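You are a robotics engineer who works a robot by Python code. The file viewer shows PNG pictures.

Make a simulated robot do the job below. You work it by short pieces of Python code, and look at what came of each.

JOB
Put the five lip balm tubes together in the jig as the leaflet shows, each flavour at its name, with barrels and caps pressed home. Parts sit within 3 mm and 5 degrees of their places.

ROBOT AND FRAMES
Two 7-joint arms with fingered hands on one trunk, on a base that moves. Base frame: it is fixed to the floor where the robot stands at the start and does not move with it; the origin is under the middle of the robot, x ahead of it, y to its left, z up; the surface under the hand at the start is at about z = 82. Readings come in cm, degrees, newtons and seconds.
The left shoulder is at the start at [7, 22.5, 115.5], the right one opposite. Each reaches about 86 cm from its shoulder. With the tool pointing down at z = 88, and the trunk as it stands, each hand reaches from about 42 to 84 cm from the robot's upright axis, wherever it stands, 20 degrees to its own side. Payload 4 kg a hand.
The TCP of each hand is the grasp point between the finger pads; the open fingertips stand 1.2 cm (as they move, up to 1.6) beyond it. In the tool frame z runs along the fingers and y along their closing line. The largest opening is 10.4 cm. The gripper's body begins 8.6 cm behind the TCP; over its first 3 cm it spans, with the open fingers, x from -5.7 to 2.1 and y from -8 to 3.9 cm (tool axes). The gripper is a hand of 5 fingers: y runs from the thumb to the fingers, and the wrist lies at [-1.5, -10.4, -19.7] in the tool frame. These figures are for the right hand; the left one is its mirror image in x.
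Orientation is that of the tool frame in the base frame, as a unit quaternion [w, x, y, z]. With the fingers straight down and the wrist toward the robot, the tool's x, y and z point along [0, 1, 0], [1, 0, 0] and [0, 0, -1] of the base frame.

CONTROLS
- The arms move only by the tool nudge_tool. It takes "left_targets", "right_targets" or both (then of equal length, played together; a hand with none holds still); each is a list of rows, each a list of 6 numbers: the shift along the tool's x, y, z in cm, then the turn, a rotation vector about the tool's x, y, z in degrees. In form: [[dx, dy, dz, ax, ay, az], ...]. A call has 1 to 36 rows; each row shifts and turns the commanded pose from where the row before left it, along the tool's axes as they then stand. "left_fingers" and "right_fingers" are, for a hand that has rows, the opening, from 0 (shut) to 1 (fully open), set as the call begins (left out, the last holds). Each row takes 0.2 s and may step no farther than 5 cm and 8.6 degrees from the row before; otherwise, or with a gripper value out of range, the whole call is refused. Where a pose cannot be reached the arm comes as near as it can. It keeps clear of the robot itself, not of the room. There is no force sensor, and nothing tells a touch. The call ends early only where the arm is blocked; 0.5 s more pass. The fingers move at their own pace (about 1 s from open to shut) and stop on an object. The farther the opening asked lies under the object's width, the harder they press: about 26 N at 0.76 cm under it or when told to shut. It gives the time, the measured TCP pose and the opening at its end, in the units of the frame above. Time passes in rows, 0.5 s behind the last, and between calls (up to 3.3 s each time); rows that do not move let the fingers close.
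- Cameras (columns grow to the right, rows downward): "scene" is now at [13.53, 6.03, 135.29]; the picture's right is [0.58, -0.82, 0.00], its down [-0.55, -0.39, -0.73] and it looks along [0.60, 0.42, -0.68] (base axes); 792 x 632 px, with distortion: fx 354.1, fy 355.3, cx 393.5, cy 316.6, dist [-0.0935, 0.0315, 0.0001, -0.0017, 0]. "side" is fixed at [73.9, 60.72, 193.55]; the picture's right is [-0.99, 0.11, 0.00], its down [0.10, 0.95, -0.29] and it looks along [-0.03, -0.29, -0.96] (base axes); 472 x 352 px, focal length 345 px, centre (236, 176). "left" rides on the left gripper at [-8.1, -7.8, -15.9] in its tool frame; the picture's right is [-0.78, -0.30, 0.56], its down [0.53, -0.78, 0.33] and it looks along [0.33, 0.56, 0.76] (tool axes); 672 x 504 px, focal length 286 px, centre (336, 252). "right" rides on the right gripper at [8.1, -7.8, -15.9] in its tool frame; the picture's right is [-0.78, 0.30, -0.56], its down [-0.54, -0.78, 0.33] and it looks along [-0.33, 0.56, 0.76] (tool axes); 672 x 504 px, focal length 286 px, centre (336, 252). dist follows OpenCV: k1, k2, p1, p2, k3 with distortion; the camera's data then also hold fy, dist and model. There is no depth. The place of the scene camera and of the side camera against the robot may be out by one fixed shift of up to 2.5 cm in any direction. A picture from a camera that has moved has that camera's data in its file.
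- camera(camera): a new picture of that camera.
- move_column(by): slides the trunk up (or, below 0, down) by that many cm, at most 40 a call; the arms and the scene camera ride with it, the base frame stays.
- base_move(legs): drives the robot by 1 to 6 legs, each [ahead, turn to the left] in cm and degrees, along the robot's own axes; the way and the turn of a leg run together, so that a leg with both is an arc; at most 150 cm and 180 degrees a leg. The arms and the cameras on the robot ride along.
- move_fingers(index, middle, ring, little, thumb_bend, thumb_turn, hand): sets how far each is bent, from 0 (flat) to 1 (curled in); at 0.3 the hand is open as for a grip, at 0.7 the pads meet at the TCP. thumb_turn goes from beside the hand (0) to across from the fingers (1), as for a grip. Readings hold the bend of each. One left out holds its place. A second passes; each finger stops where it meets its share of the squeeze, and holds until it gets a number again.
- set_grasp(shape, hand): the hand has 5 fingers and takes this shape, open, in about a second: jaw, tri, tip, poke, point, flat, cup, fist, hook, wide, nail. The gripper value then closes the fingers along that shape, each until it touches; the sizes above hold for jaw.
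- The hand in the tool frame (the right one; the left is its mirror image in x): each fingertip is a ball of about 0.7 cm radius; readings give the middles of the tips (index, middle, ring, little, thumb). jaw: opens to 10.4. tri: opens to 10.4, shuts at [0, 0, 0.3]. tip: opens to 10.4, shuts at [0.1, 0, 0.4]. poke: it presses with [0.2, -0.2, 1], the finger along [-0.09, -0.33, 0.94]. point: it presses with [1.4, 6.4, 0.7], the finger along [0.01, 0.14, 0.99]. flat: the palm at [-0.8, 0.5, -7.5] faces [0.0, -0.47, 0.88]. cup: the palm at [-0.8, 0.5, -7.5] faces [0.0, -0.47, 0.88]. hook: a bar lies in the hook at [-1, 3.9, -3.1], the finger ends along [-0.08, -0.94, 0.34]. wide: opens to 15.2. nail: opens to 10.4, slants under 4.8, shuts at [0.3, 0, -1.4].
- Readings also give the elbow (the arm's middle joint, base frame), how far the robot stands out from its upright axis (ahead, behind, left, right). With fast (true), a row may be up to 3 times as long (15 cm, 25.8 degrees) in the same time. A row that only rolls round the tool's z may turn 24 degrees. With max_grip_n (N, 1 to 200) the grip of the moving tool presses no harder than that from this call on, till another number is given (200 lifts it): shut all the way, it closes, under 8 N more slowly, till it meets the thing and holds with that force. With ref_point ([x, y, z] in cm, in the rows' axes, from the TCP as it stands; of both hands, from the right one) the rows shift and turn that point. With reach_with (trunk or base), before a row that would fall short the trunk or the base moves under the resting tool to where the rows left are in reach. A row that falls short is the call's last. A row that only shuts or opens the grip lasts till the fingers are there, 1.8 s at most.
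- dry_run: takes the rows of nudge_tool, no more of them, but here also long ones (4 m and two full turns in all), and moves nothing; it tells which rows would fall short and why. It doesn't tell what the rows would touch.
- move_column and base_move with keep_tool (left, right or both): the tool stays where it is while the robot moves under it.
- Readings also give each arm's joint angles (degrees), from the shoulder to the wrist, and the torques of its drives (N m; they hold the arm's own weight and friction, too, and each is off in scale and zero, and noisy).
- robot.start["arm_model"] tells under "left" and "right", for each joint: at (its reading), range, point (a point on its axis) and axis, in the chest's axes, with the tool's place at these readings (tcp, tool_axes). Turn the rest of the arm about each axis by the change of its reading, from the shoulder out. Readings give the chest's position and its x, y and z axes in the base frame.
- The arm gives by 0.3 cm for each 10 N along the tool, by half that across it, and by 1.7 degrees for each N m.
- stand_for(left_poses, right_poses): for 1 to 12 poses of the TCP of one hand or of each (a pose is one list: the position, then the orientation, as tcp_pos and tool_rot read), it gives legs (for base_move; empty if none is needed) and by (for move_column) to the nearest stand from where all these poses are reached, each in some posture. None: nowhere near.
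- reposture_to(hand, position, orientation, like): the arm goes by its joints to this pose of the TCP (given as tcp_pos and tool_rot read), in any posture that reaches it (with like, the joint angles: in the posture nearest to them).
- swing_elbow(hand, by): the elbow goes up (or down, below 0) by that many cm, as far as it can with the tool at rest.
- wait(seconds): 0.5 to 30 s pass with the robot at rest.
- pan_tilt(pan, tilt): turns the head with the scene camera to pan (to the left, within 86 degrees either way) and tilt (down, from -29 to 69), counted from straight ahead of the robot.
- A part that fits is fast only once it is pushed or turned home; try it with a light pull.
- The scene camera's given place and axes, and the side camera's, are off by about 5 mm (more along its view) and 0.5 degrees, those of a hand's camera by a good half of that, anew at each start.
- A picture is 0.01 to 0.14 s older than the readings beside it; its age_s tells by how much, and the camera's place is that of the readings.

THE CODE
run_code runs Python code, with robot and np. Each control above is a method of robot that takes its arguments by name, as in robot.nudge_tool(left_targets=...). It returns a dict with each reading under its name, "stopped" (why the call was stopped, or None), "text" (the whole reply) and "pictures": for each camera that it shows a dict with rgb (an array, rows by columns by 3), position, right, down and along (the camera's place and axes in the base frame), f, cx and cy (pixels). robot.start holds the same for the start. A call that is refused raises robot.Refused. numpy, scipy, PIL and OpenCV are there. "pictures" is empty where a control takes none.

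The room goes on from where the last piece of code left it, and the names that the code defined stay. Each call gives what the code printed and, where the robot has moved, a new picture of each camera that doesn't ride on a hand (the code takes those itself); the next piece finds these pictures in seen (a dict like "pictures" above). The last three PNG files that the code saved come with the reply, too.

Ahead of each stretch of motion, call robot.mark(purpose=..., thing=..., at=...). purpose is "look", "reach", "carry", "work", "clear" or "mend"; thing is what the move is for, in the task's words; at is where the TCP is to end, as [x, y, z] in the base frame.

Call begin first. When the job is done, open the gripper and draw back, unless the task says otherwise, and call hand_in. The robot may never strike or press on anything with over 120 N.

Request:
begin()

```text
The code runs in /workdir/runs/start0.
time: 0.0
left_tcp_pos: [36.8, 51.67, 110.46]
left_tool_rot: [0.0, 0.707, 0.707, 0.0]
left_grip_width: 10.39
left_shape: jaw
left_bend: [0.3, 0.3, 0.3, 0.3, 0.3, 0.97]
left_fingertips: [[-0.58, 5.8, 0.23], [1.19, 5.87, 0.45], [2.85, 5.98, 0.09], [4.25, 5.79, -1.9], [0.02, -5.85, 0.24]]
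left_joint angles: [-2.1, 69.4, 53.3, 111.9, 79.3, -107.0, 5.2]
left_joint torques: [5.27, 15.16, 4.68, 0.77, -0.06, 0.76, 0.0]
left_elbow: [7.65, 53.97, 105.36]
right_tcp_pos: [61.0, 2.55, 104.44]
right_tool_rot: [0.0, 0.707, 0.708, 0.0]
right_grip_width: 10.35
right_shape: jaw
right_bend: [0.3, 0.3, 0.3, 0.3, 0.3, 0.97]
right_fingertips: [[0.58, 5.78, 0.25], [-1.06, 5.89, 0.46], [-2.78, 5.9, -0.06], [-4.29, 5.73, -1.91], [0.07, -5.84, 0.19]]
right_joint angles: [94.9, 12.0, -81.4, 84.0, -121.2, 87.9, -109.9]
right_joint torques: [17.93, 0.55, 6.96, -0.87, -0.71, -0.36, 0.03]
right_elbow: [39.64, -27.54, 118.47]
trunk travel left (down, up): [-65.0, 29.0]
robot x, y, heading: [0.07, 0.09, 0.1]
stands out: [68.6, 27.0, 60.2, 34.1]
chest position: [0.01, -0.07, 115.54]
chest axes: [[1.0, 0.0, -0.0002], [0.0, 1.0, -0.0002], [0.0002, 0.0002, 1.0]]
head pan, tilt: [35.2, 42.7]
at 0 s; pictures: scene, side
```

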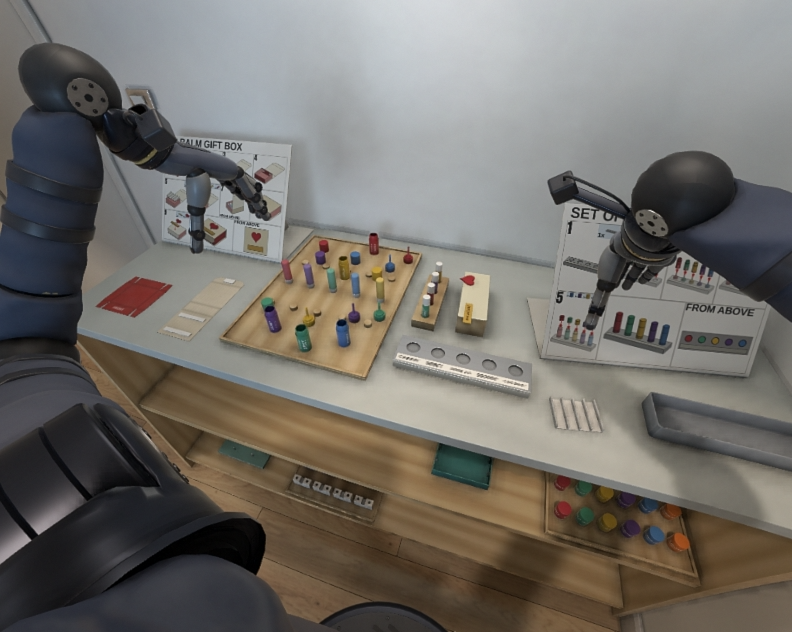

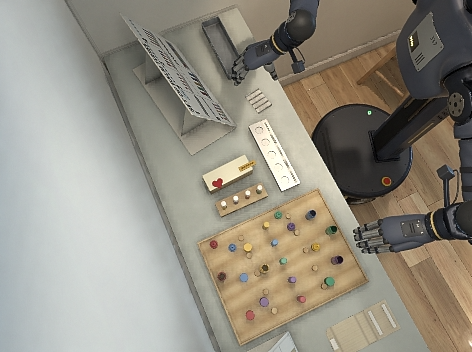

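```python
import numpy as np, cv2, os
from PIL import Image
print(robot.start.keys())
print(robot.start['text'][:200])
P={}
for c in ['scene','side','left','right']:
    r=robot.camera(camera=c)
    P[c]=r['pictures'][c]
    print(c,{k:v for k,v in P[c].items() if k!='rgb'})
def up(img,box,s,name):
    x0,y0,x1,y1=box
    im=cv2.resize(img[y0:y1,x0:x1],None,fx=s,fy=s,interpolation=cv2.INTER_CUBIC)
    Image.fromarray(im).save(name)
up(P['scene']['rgb'],(520,170,792,400),5,'a.png')
up(P['right']['rgb'],(0,0,672,504),2,'b.png')
up(P['left']['rgb'],(0,0,672,504),2,'c.png')
print(robot.start['arm_model'])
```

```text
dict_keys(['stopped', 'text', 'time', 'left_tcp_pos', 'left_tool_rot', 'left_grip_width', 'left_shape', 'left_bend', 'left_fingertips', 'left_joint angles', 'left_joint torques', 'left_elbow', 'right_tcp_pos', 'right_tool_rot', 'right_grip_width', 'right_shape', 'right_bend', 'right_fingertips', 'right_joint angles', 'right_joint torques', 'right_elbow', 'trunk travel left (down, up)', 'robot x, y, heading', 'stands out', 'chest position', 'chest axes', 'head pan, tilt', 'pictures', 'arm_model'])
time: 0.0
left_tcp_pos: [36.8, 51.67, 110.46]
left_tool_rot: [0.0, 0.707, 0.707, 0.0]
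left_grip_width: 10.39
left_shape: jaw
left_bend: [0.3, 0.3, 0.3, 0.3, 0.3, 0.97]
left_fingertips: [[-0.58, 5.8, 0
scene {'position': array([ 13.53,   6.03, 135.29]), 'right': array([ 5.764e-01, -8.172e-01,  1.000e-04]), 'down': array([-0.5542, -0.391 , -0.7348]), 'along': array([ 0.6005,  0.4235, -0.6783]), 'f': 354.1, 'cx': 393.5, 'cy': 316.6, 'fy': 355.3, 'dist': array([-0.0935,  0.0315,  0.0001, -0.0017,  0.    ]), 'model': 'radial', 'age_s': 0.018}
side {'position': array([ 73.9 ,  60.72, 193.55]), 'right': array([-0.9941,  0.1084,  0.    ]), 'down': array([ 0.1036,  0.9504, -0.2934]), 'along': array([-0.0318, -0.2916, -0.956 ]), 'f': 345.4, 'cx': 236.0, 'cy': 176.0, 'age_s': 0.023}
left {'position': array([ 28.84,  43.8 , 126.43]), 'right': array([-0.2971, -0.7758, -0.5567]), 'down': array([-0.7762,  0.5358, -0.3322]), 'along': array([ 0.556 ,  0.3334, -0.7613]), 'f': 286.2, 'cx': 336.0, 'cy': 252.0, 'age_s': 0.037}
right {'position': array([ 53.11,  10.68, 120.33]), 'right': array([ 0.2972, -0.7757,  0.5566]), 'down': array([-0.7764, -0.5357, -0.3319]), 'along': array([ 0.5557, -0.3335, -0.7616]), 'f': 286.2, 'cx': 336.0, 'cy': 252.0, 'age_s': 0.017}
{'left': {'at': [-2.12, 69.37, 53.27, 111.86, 79.31, -106.96, 5.19], 'range': [[-66.0, 170.0], [-23.0, 147.0], [-147.0, 147.0], [2.0, 144.0], [-164.0, 164.0], [-115.0, 115.0], [-172.0, 172.0]], 'point': [[6.98, 15.47, 0.01], [6.98, 22.47, 0.01], [6.85, 31.74, -3.47], [7.8, 53.93, -10.15], [14.05, 55.01, -2.26], [26.38, 53.19, 14.74], [29.69, 53.19, 10.35]], 'axis': [[0.0, -1.0, -0.0002], [0.9993, 0.0, -0.0368], [0.013, -0.9359, 0.3519], [0.7804, -0.2106, -0.5888], [-0.585, 0.0866, -0.8064], [-0.0723, -0.9959, -0.0545], [-0.602, 0.0, 0.7985]], 'slides': [False, False, False, False, False, False, False], 'tcp': [36.83,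 51.69, -4.98], 'tool_axes': [[0.0001, 1.0, 0.0001], [1.0, -0.0001, 0.0002], [0.0002, 0.0001, -1.0]]}, 'right': {'at': [94.91, 12.02, -81.35, 83.97, -121.25, 87.89, -109.9], 'range': [[-66.0, 170.0], [-23.0, 147.0], [-147.0, 147.0], [2.0, 144.0], [-164.0, 164.0], [-115.0, 115.0], [-172.0, 172.0]], 'point': [[6.98, -15.53, 0.0], [6.98, -22.53, 0.0], [16.63, -24.59, 0.83], [39.52, -27.47, 3.11], [44.33, -18.76, 4.98], [50.52, 1.05, 8.68], [53.83, 1.05, 4.29]], 'axis': [[0.0, -1.0, -0.0002], [0.0858, 0.0002, -0.9963], [0.9745, -0.2083, 0.0838], [-0.116, -0.1473, 0.9823], [0.2936, 0.9397, 0.1756], [-0.7511, 0.3404, -0.5657], [0.6018, 0.0004, -0.7987]], 'slides': [False, False, False, False, False, False, False], 'tcp': [60.97, 2.56, -11.04], 'tool_axes': [[-0.0002, 1.0, 0.0004], [1.0, 0.0002, 0.0], [0.0, 0.0004, -1.0]]}}
at 0 s; pictures: a.png, b.png, c.png
```

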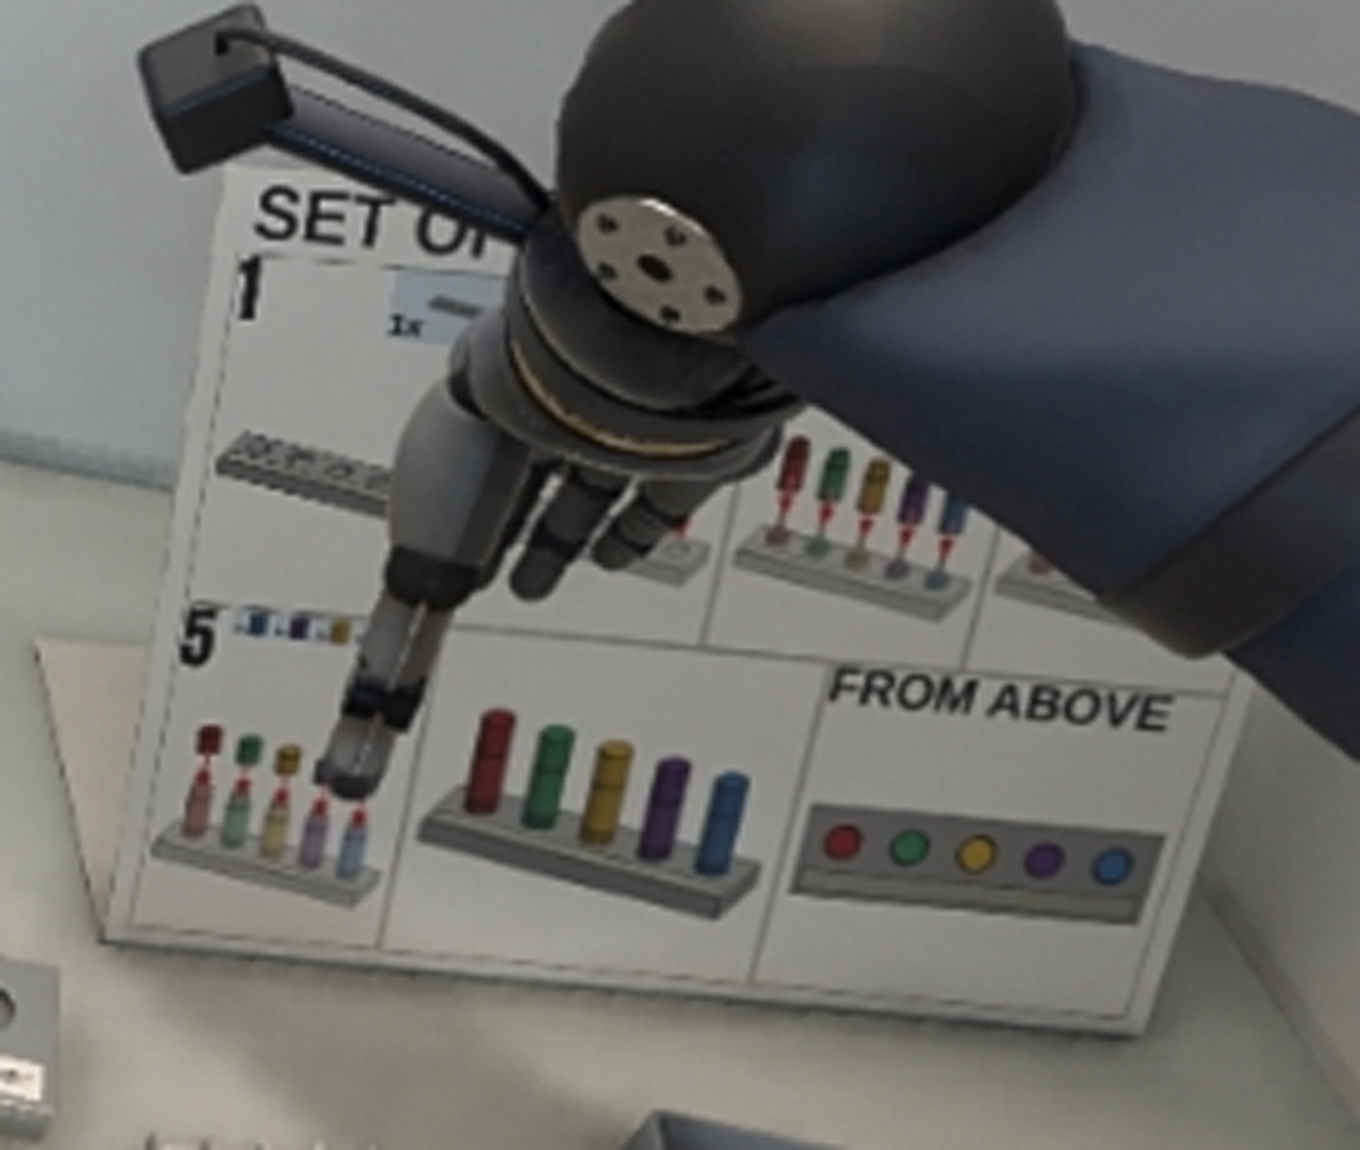

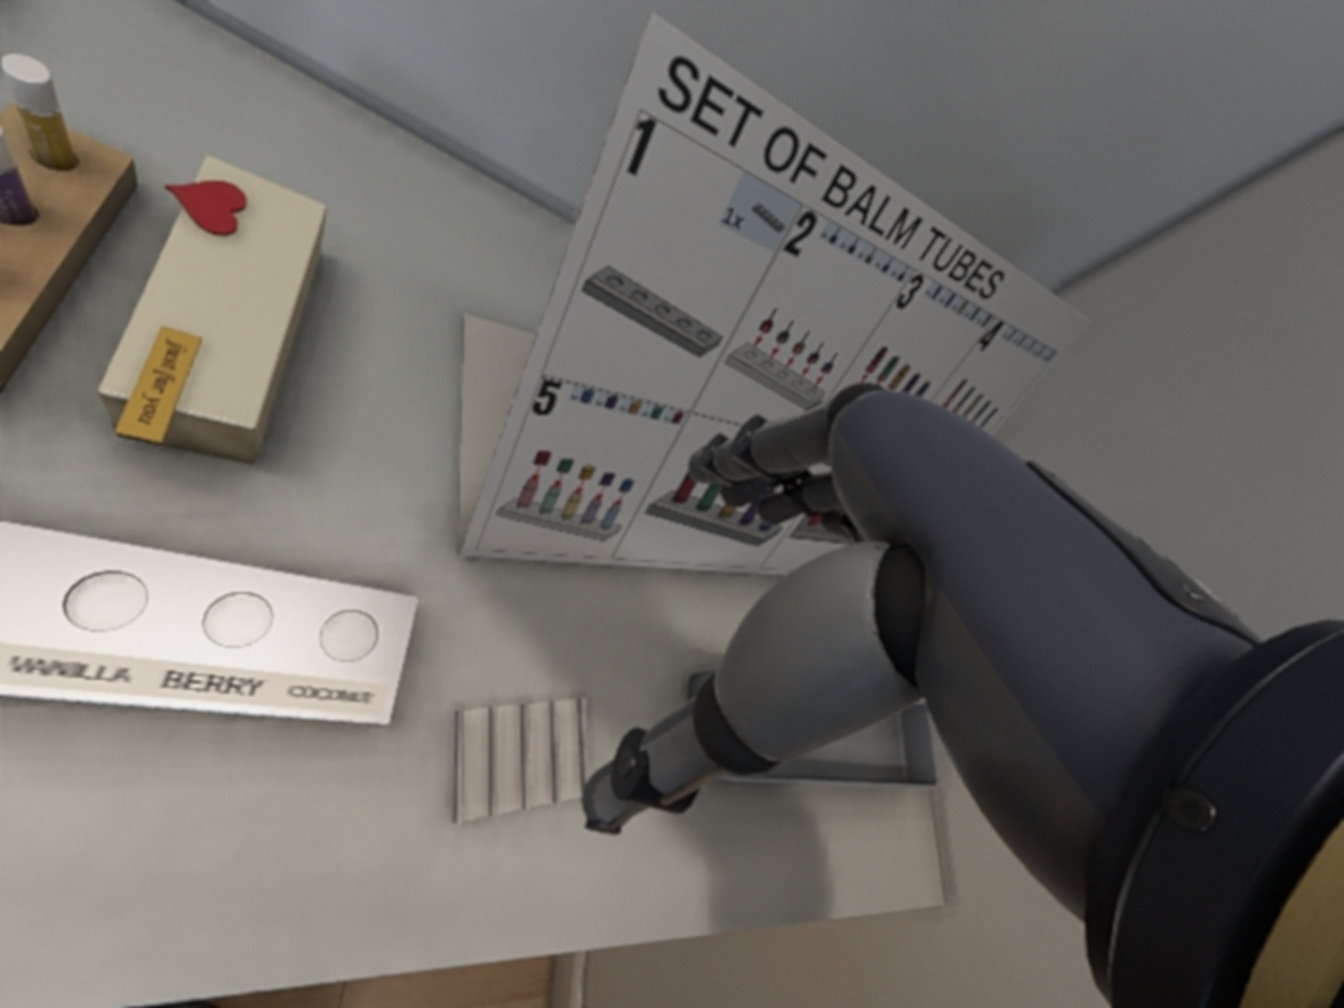

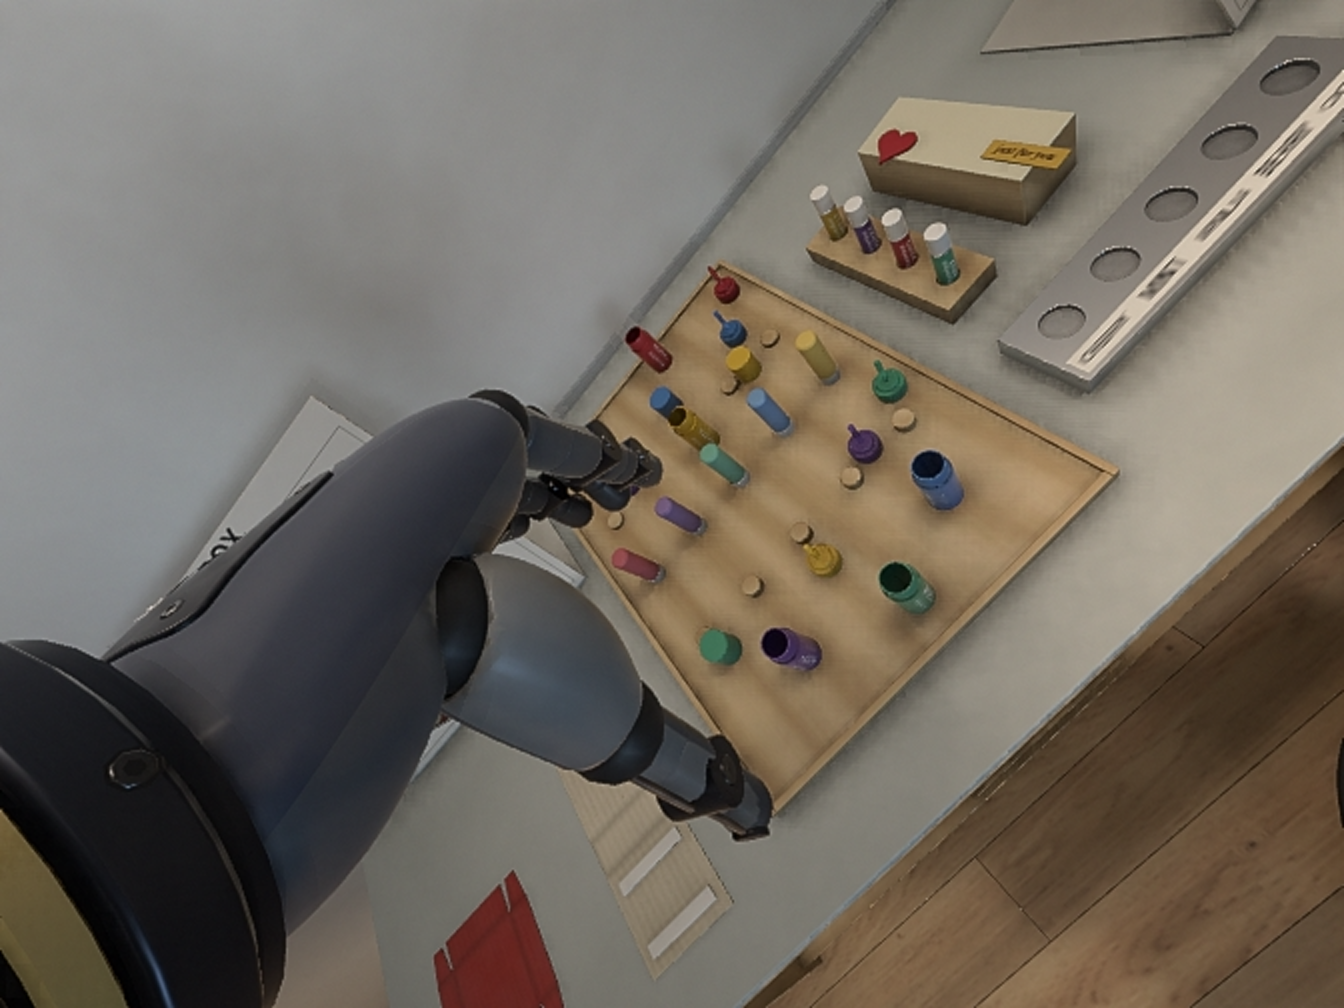

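```python
up(P['scene']['rgb'],(210,220,450,390),6,'a.png')
up(P['right']['rgb'],(225,0,550,300),5,'b.png')
up(P['left']['rgb'],(270,120,570,410),5,'c.png')
```

```text
at 0 s; pictures: a.png, b.png, c.png
```

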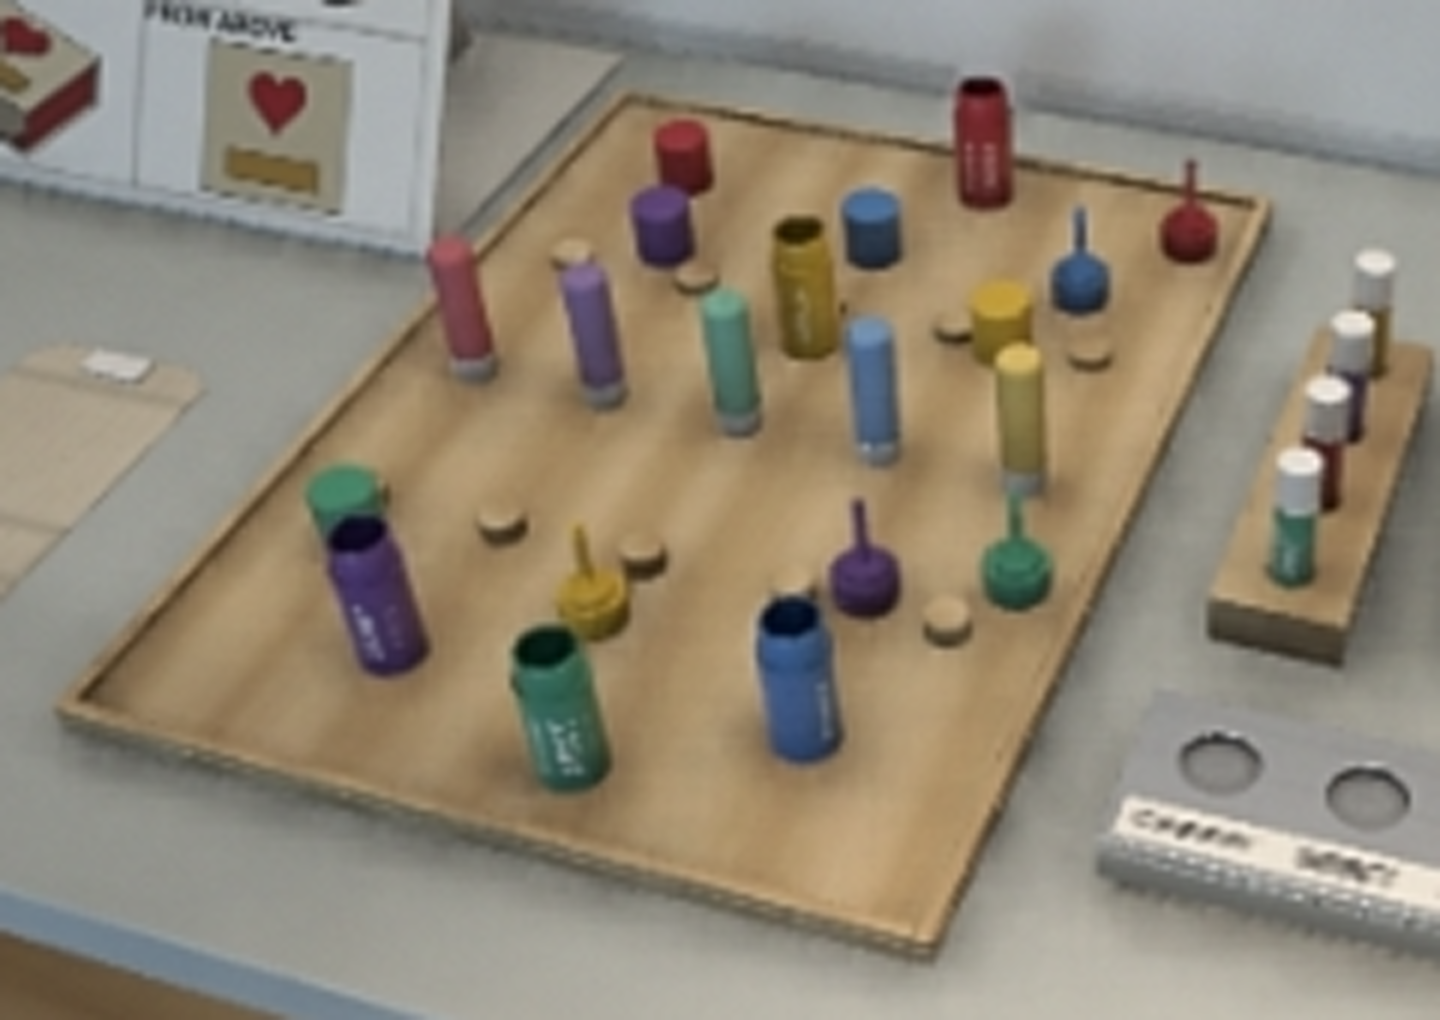

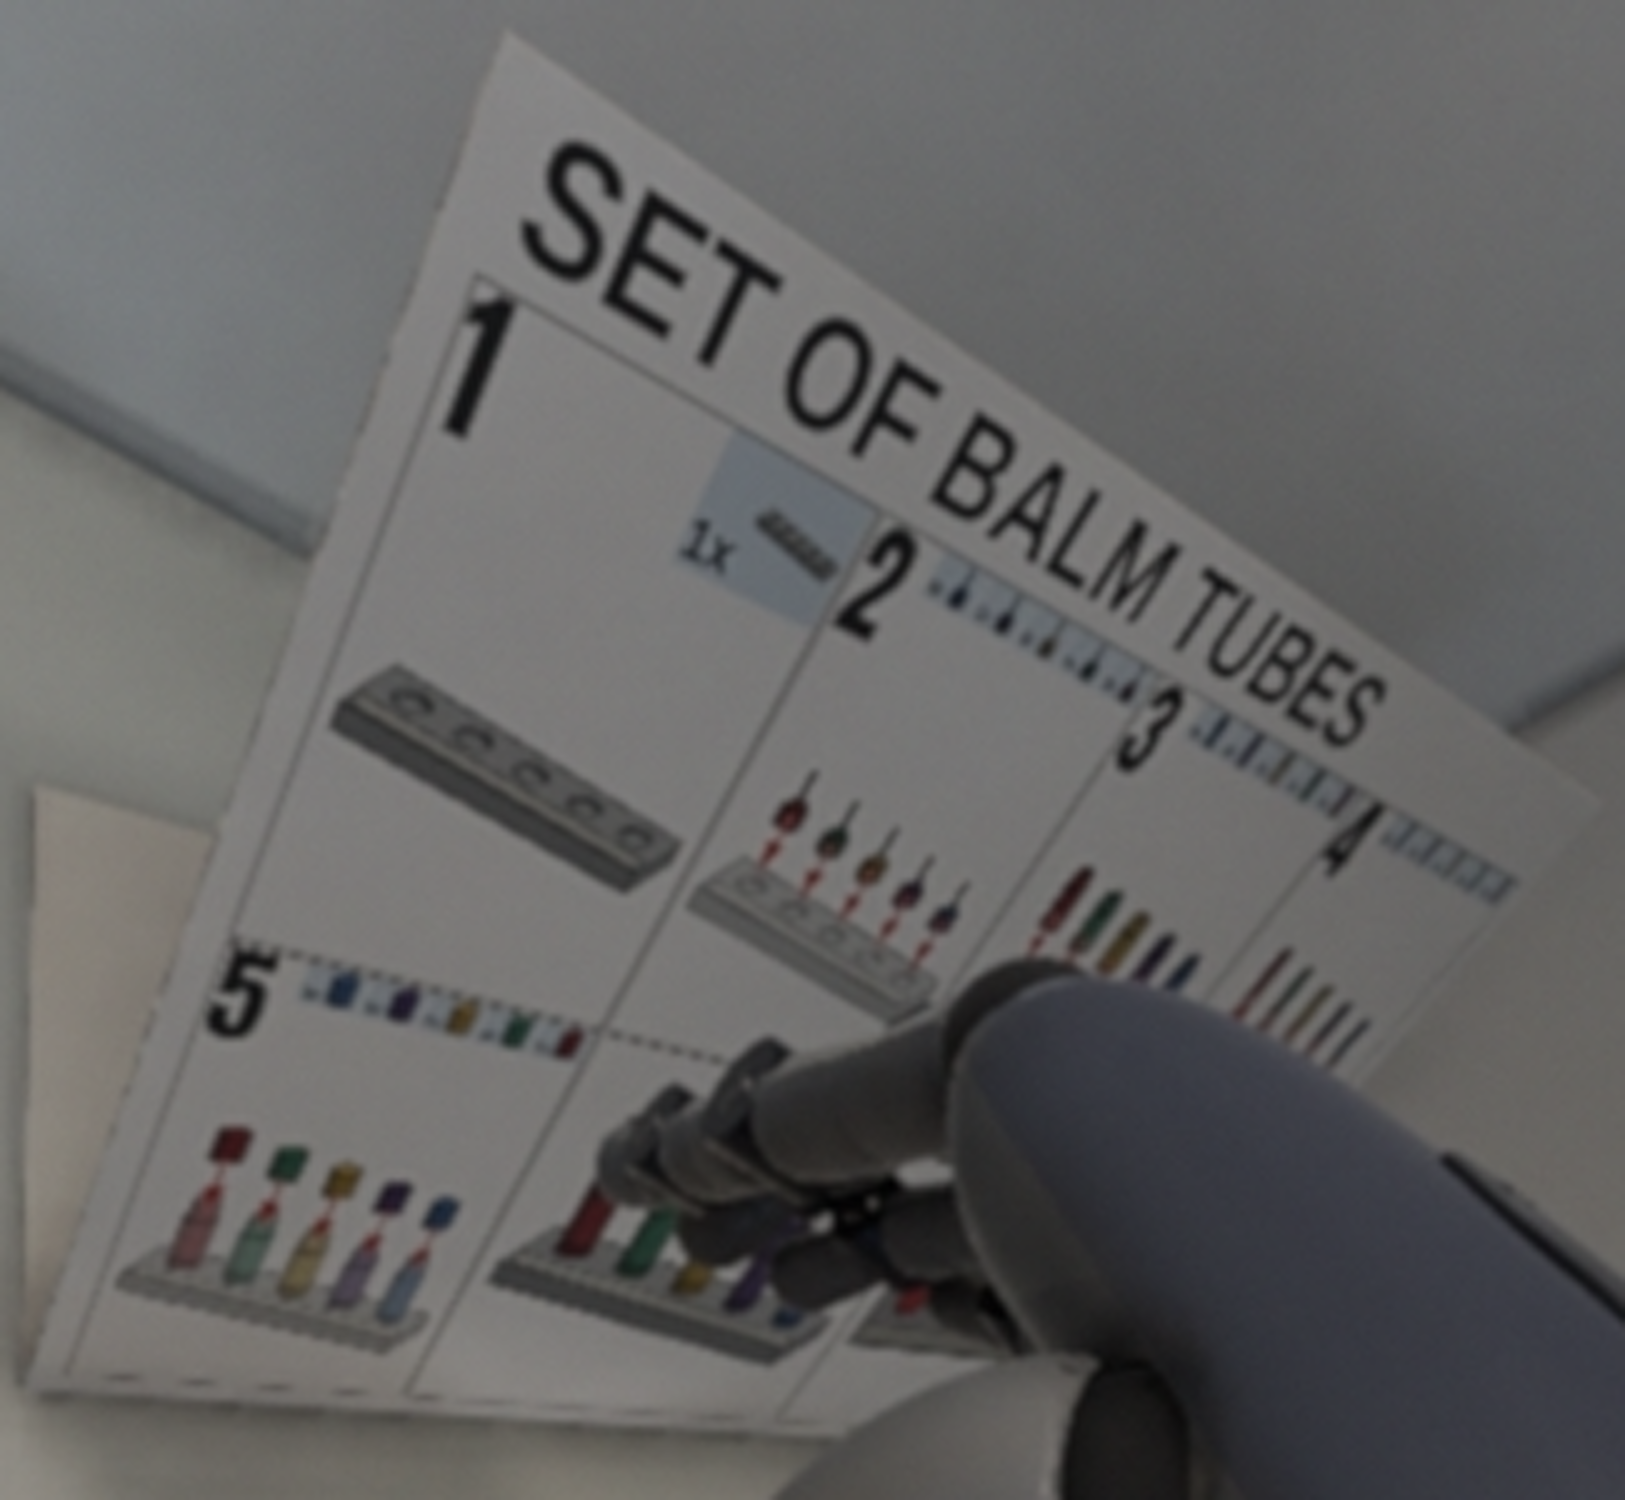

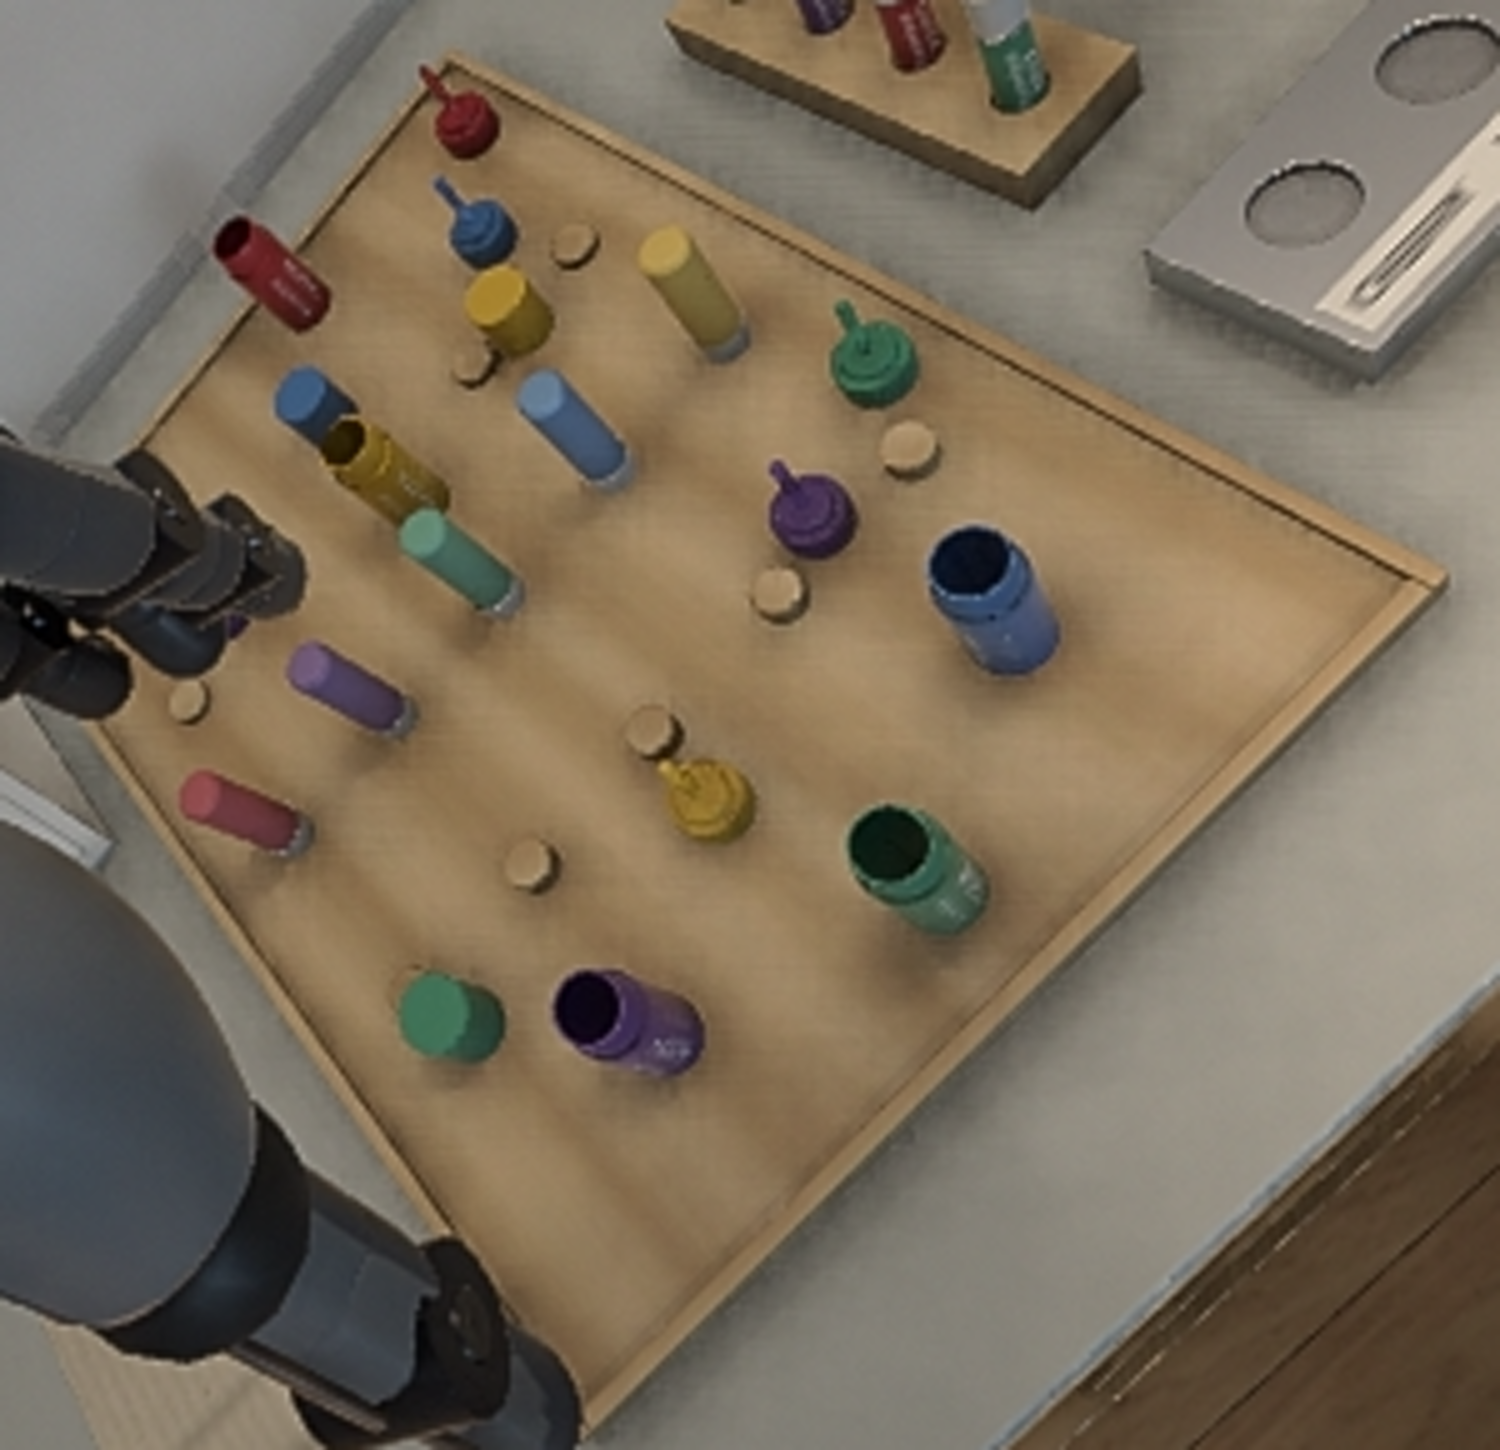

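```python
from scipy.spatial.transform import Rotation as Rot
from scipy.optimize import least_squares
def grab(c,n=4):
    ps=[robot.camera(camera=c) for _ in range(n)]
    p=dict(ps[-1]['pictures'][c])
    p['rgb']=np.clip(np.mean([q['pictures'][c]['rgb'].astype(float) for q in ps],0)+.5,0,255).astype(np.uint8)
    p['read']={k:v for k,v in ps[-1].items() if k not in('pictures','text')}
    return p
P0={c:grab(c,6) for c in ['scene','side','left','right']}
print(P0['left']['read'])
def upg(img,box,s,name,step=10,gamma=1.0):
    x0,y0,x1,y1=box
    im=cv2.resize(img[y0:y1,x0:x1],None,fx=s,fy=s,interpolation=cv2.INTER_CUBIC)
    if gamma!=1: im=(255*(im/255.)**gamma).astype(np.uint8)
    im=np.ascontiguousarray(im)
    Image.fromarray(im).save(name); return im
upg(P0['side']['rgb'],(180,105,380,352),6,'a.png')
upg(P0['scene']['rgb'],(380,250,620,440),6,'b.png')
upg(P0['left']['rgb'],(390,0,672,250),5,'c.png');
```

```text
{'stopped': None, 'taken': ''}
at 0 s; pictures: a.png, b.png, c.png
```

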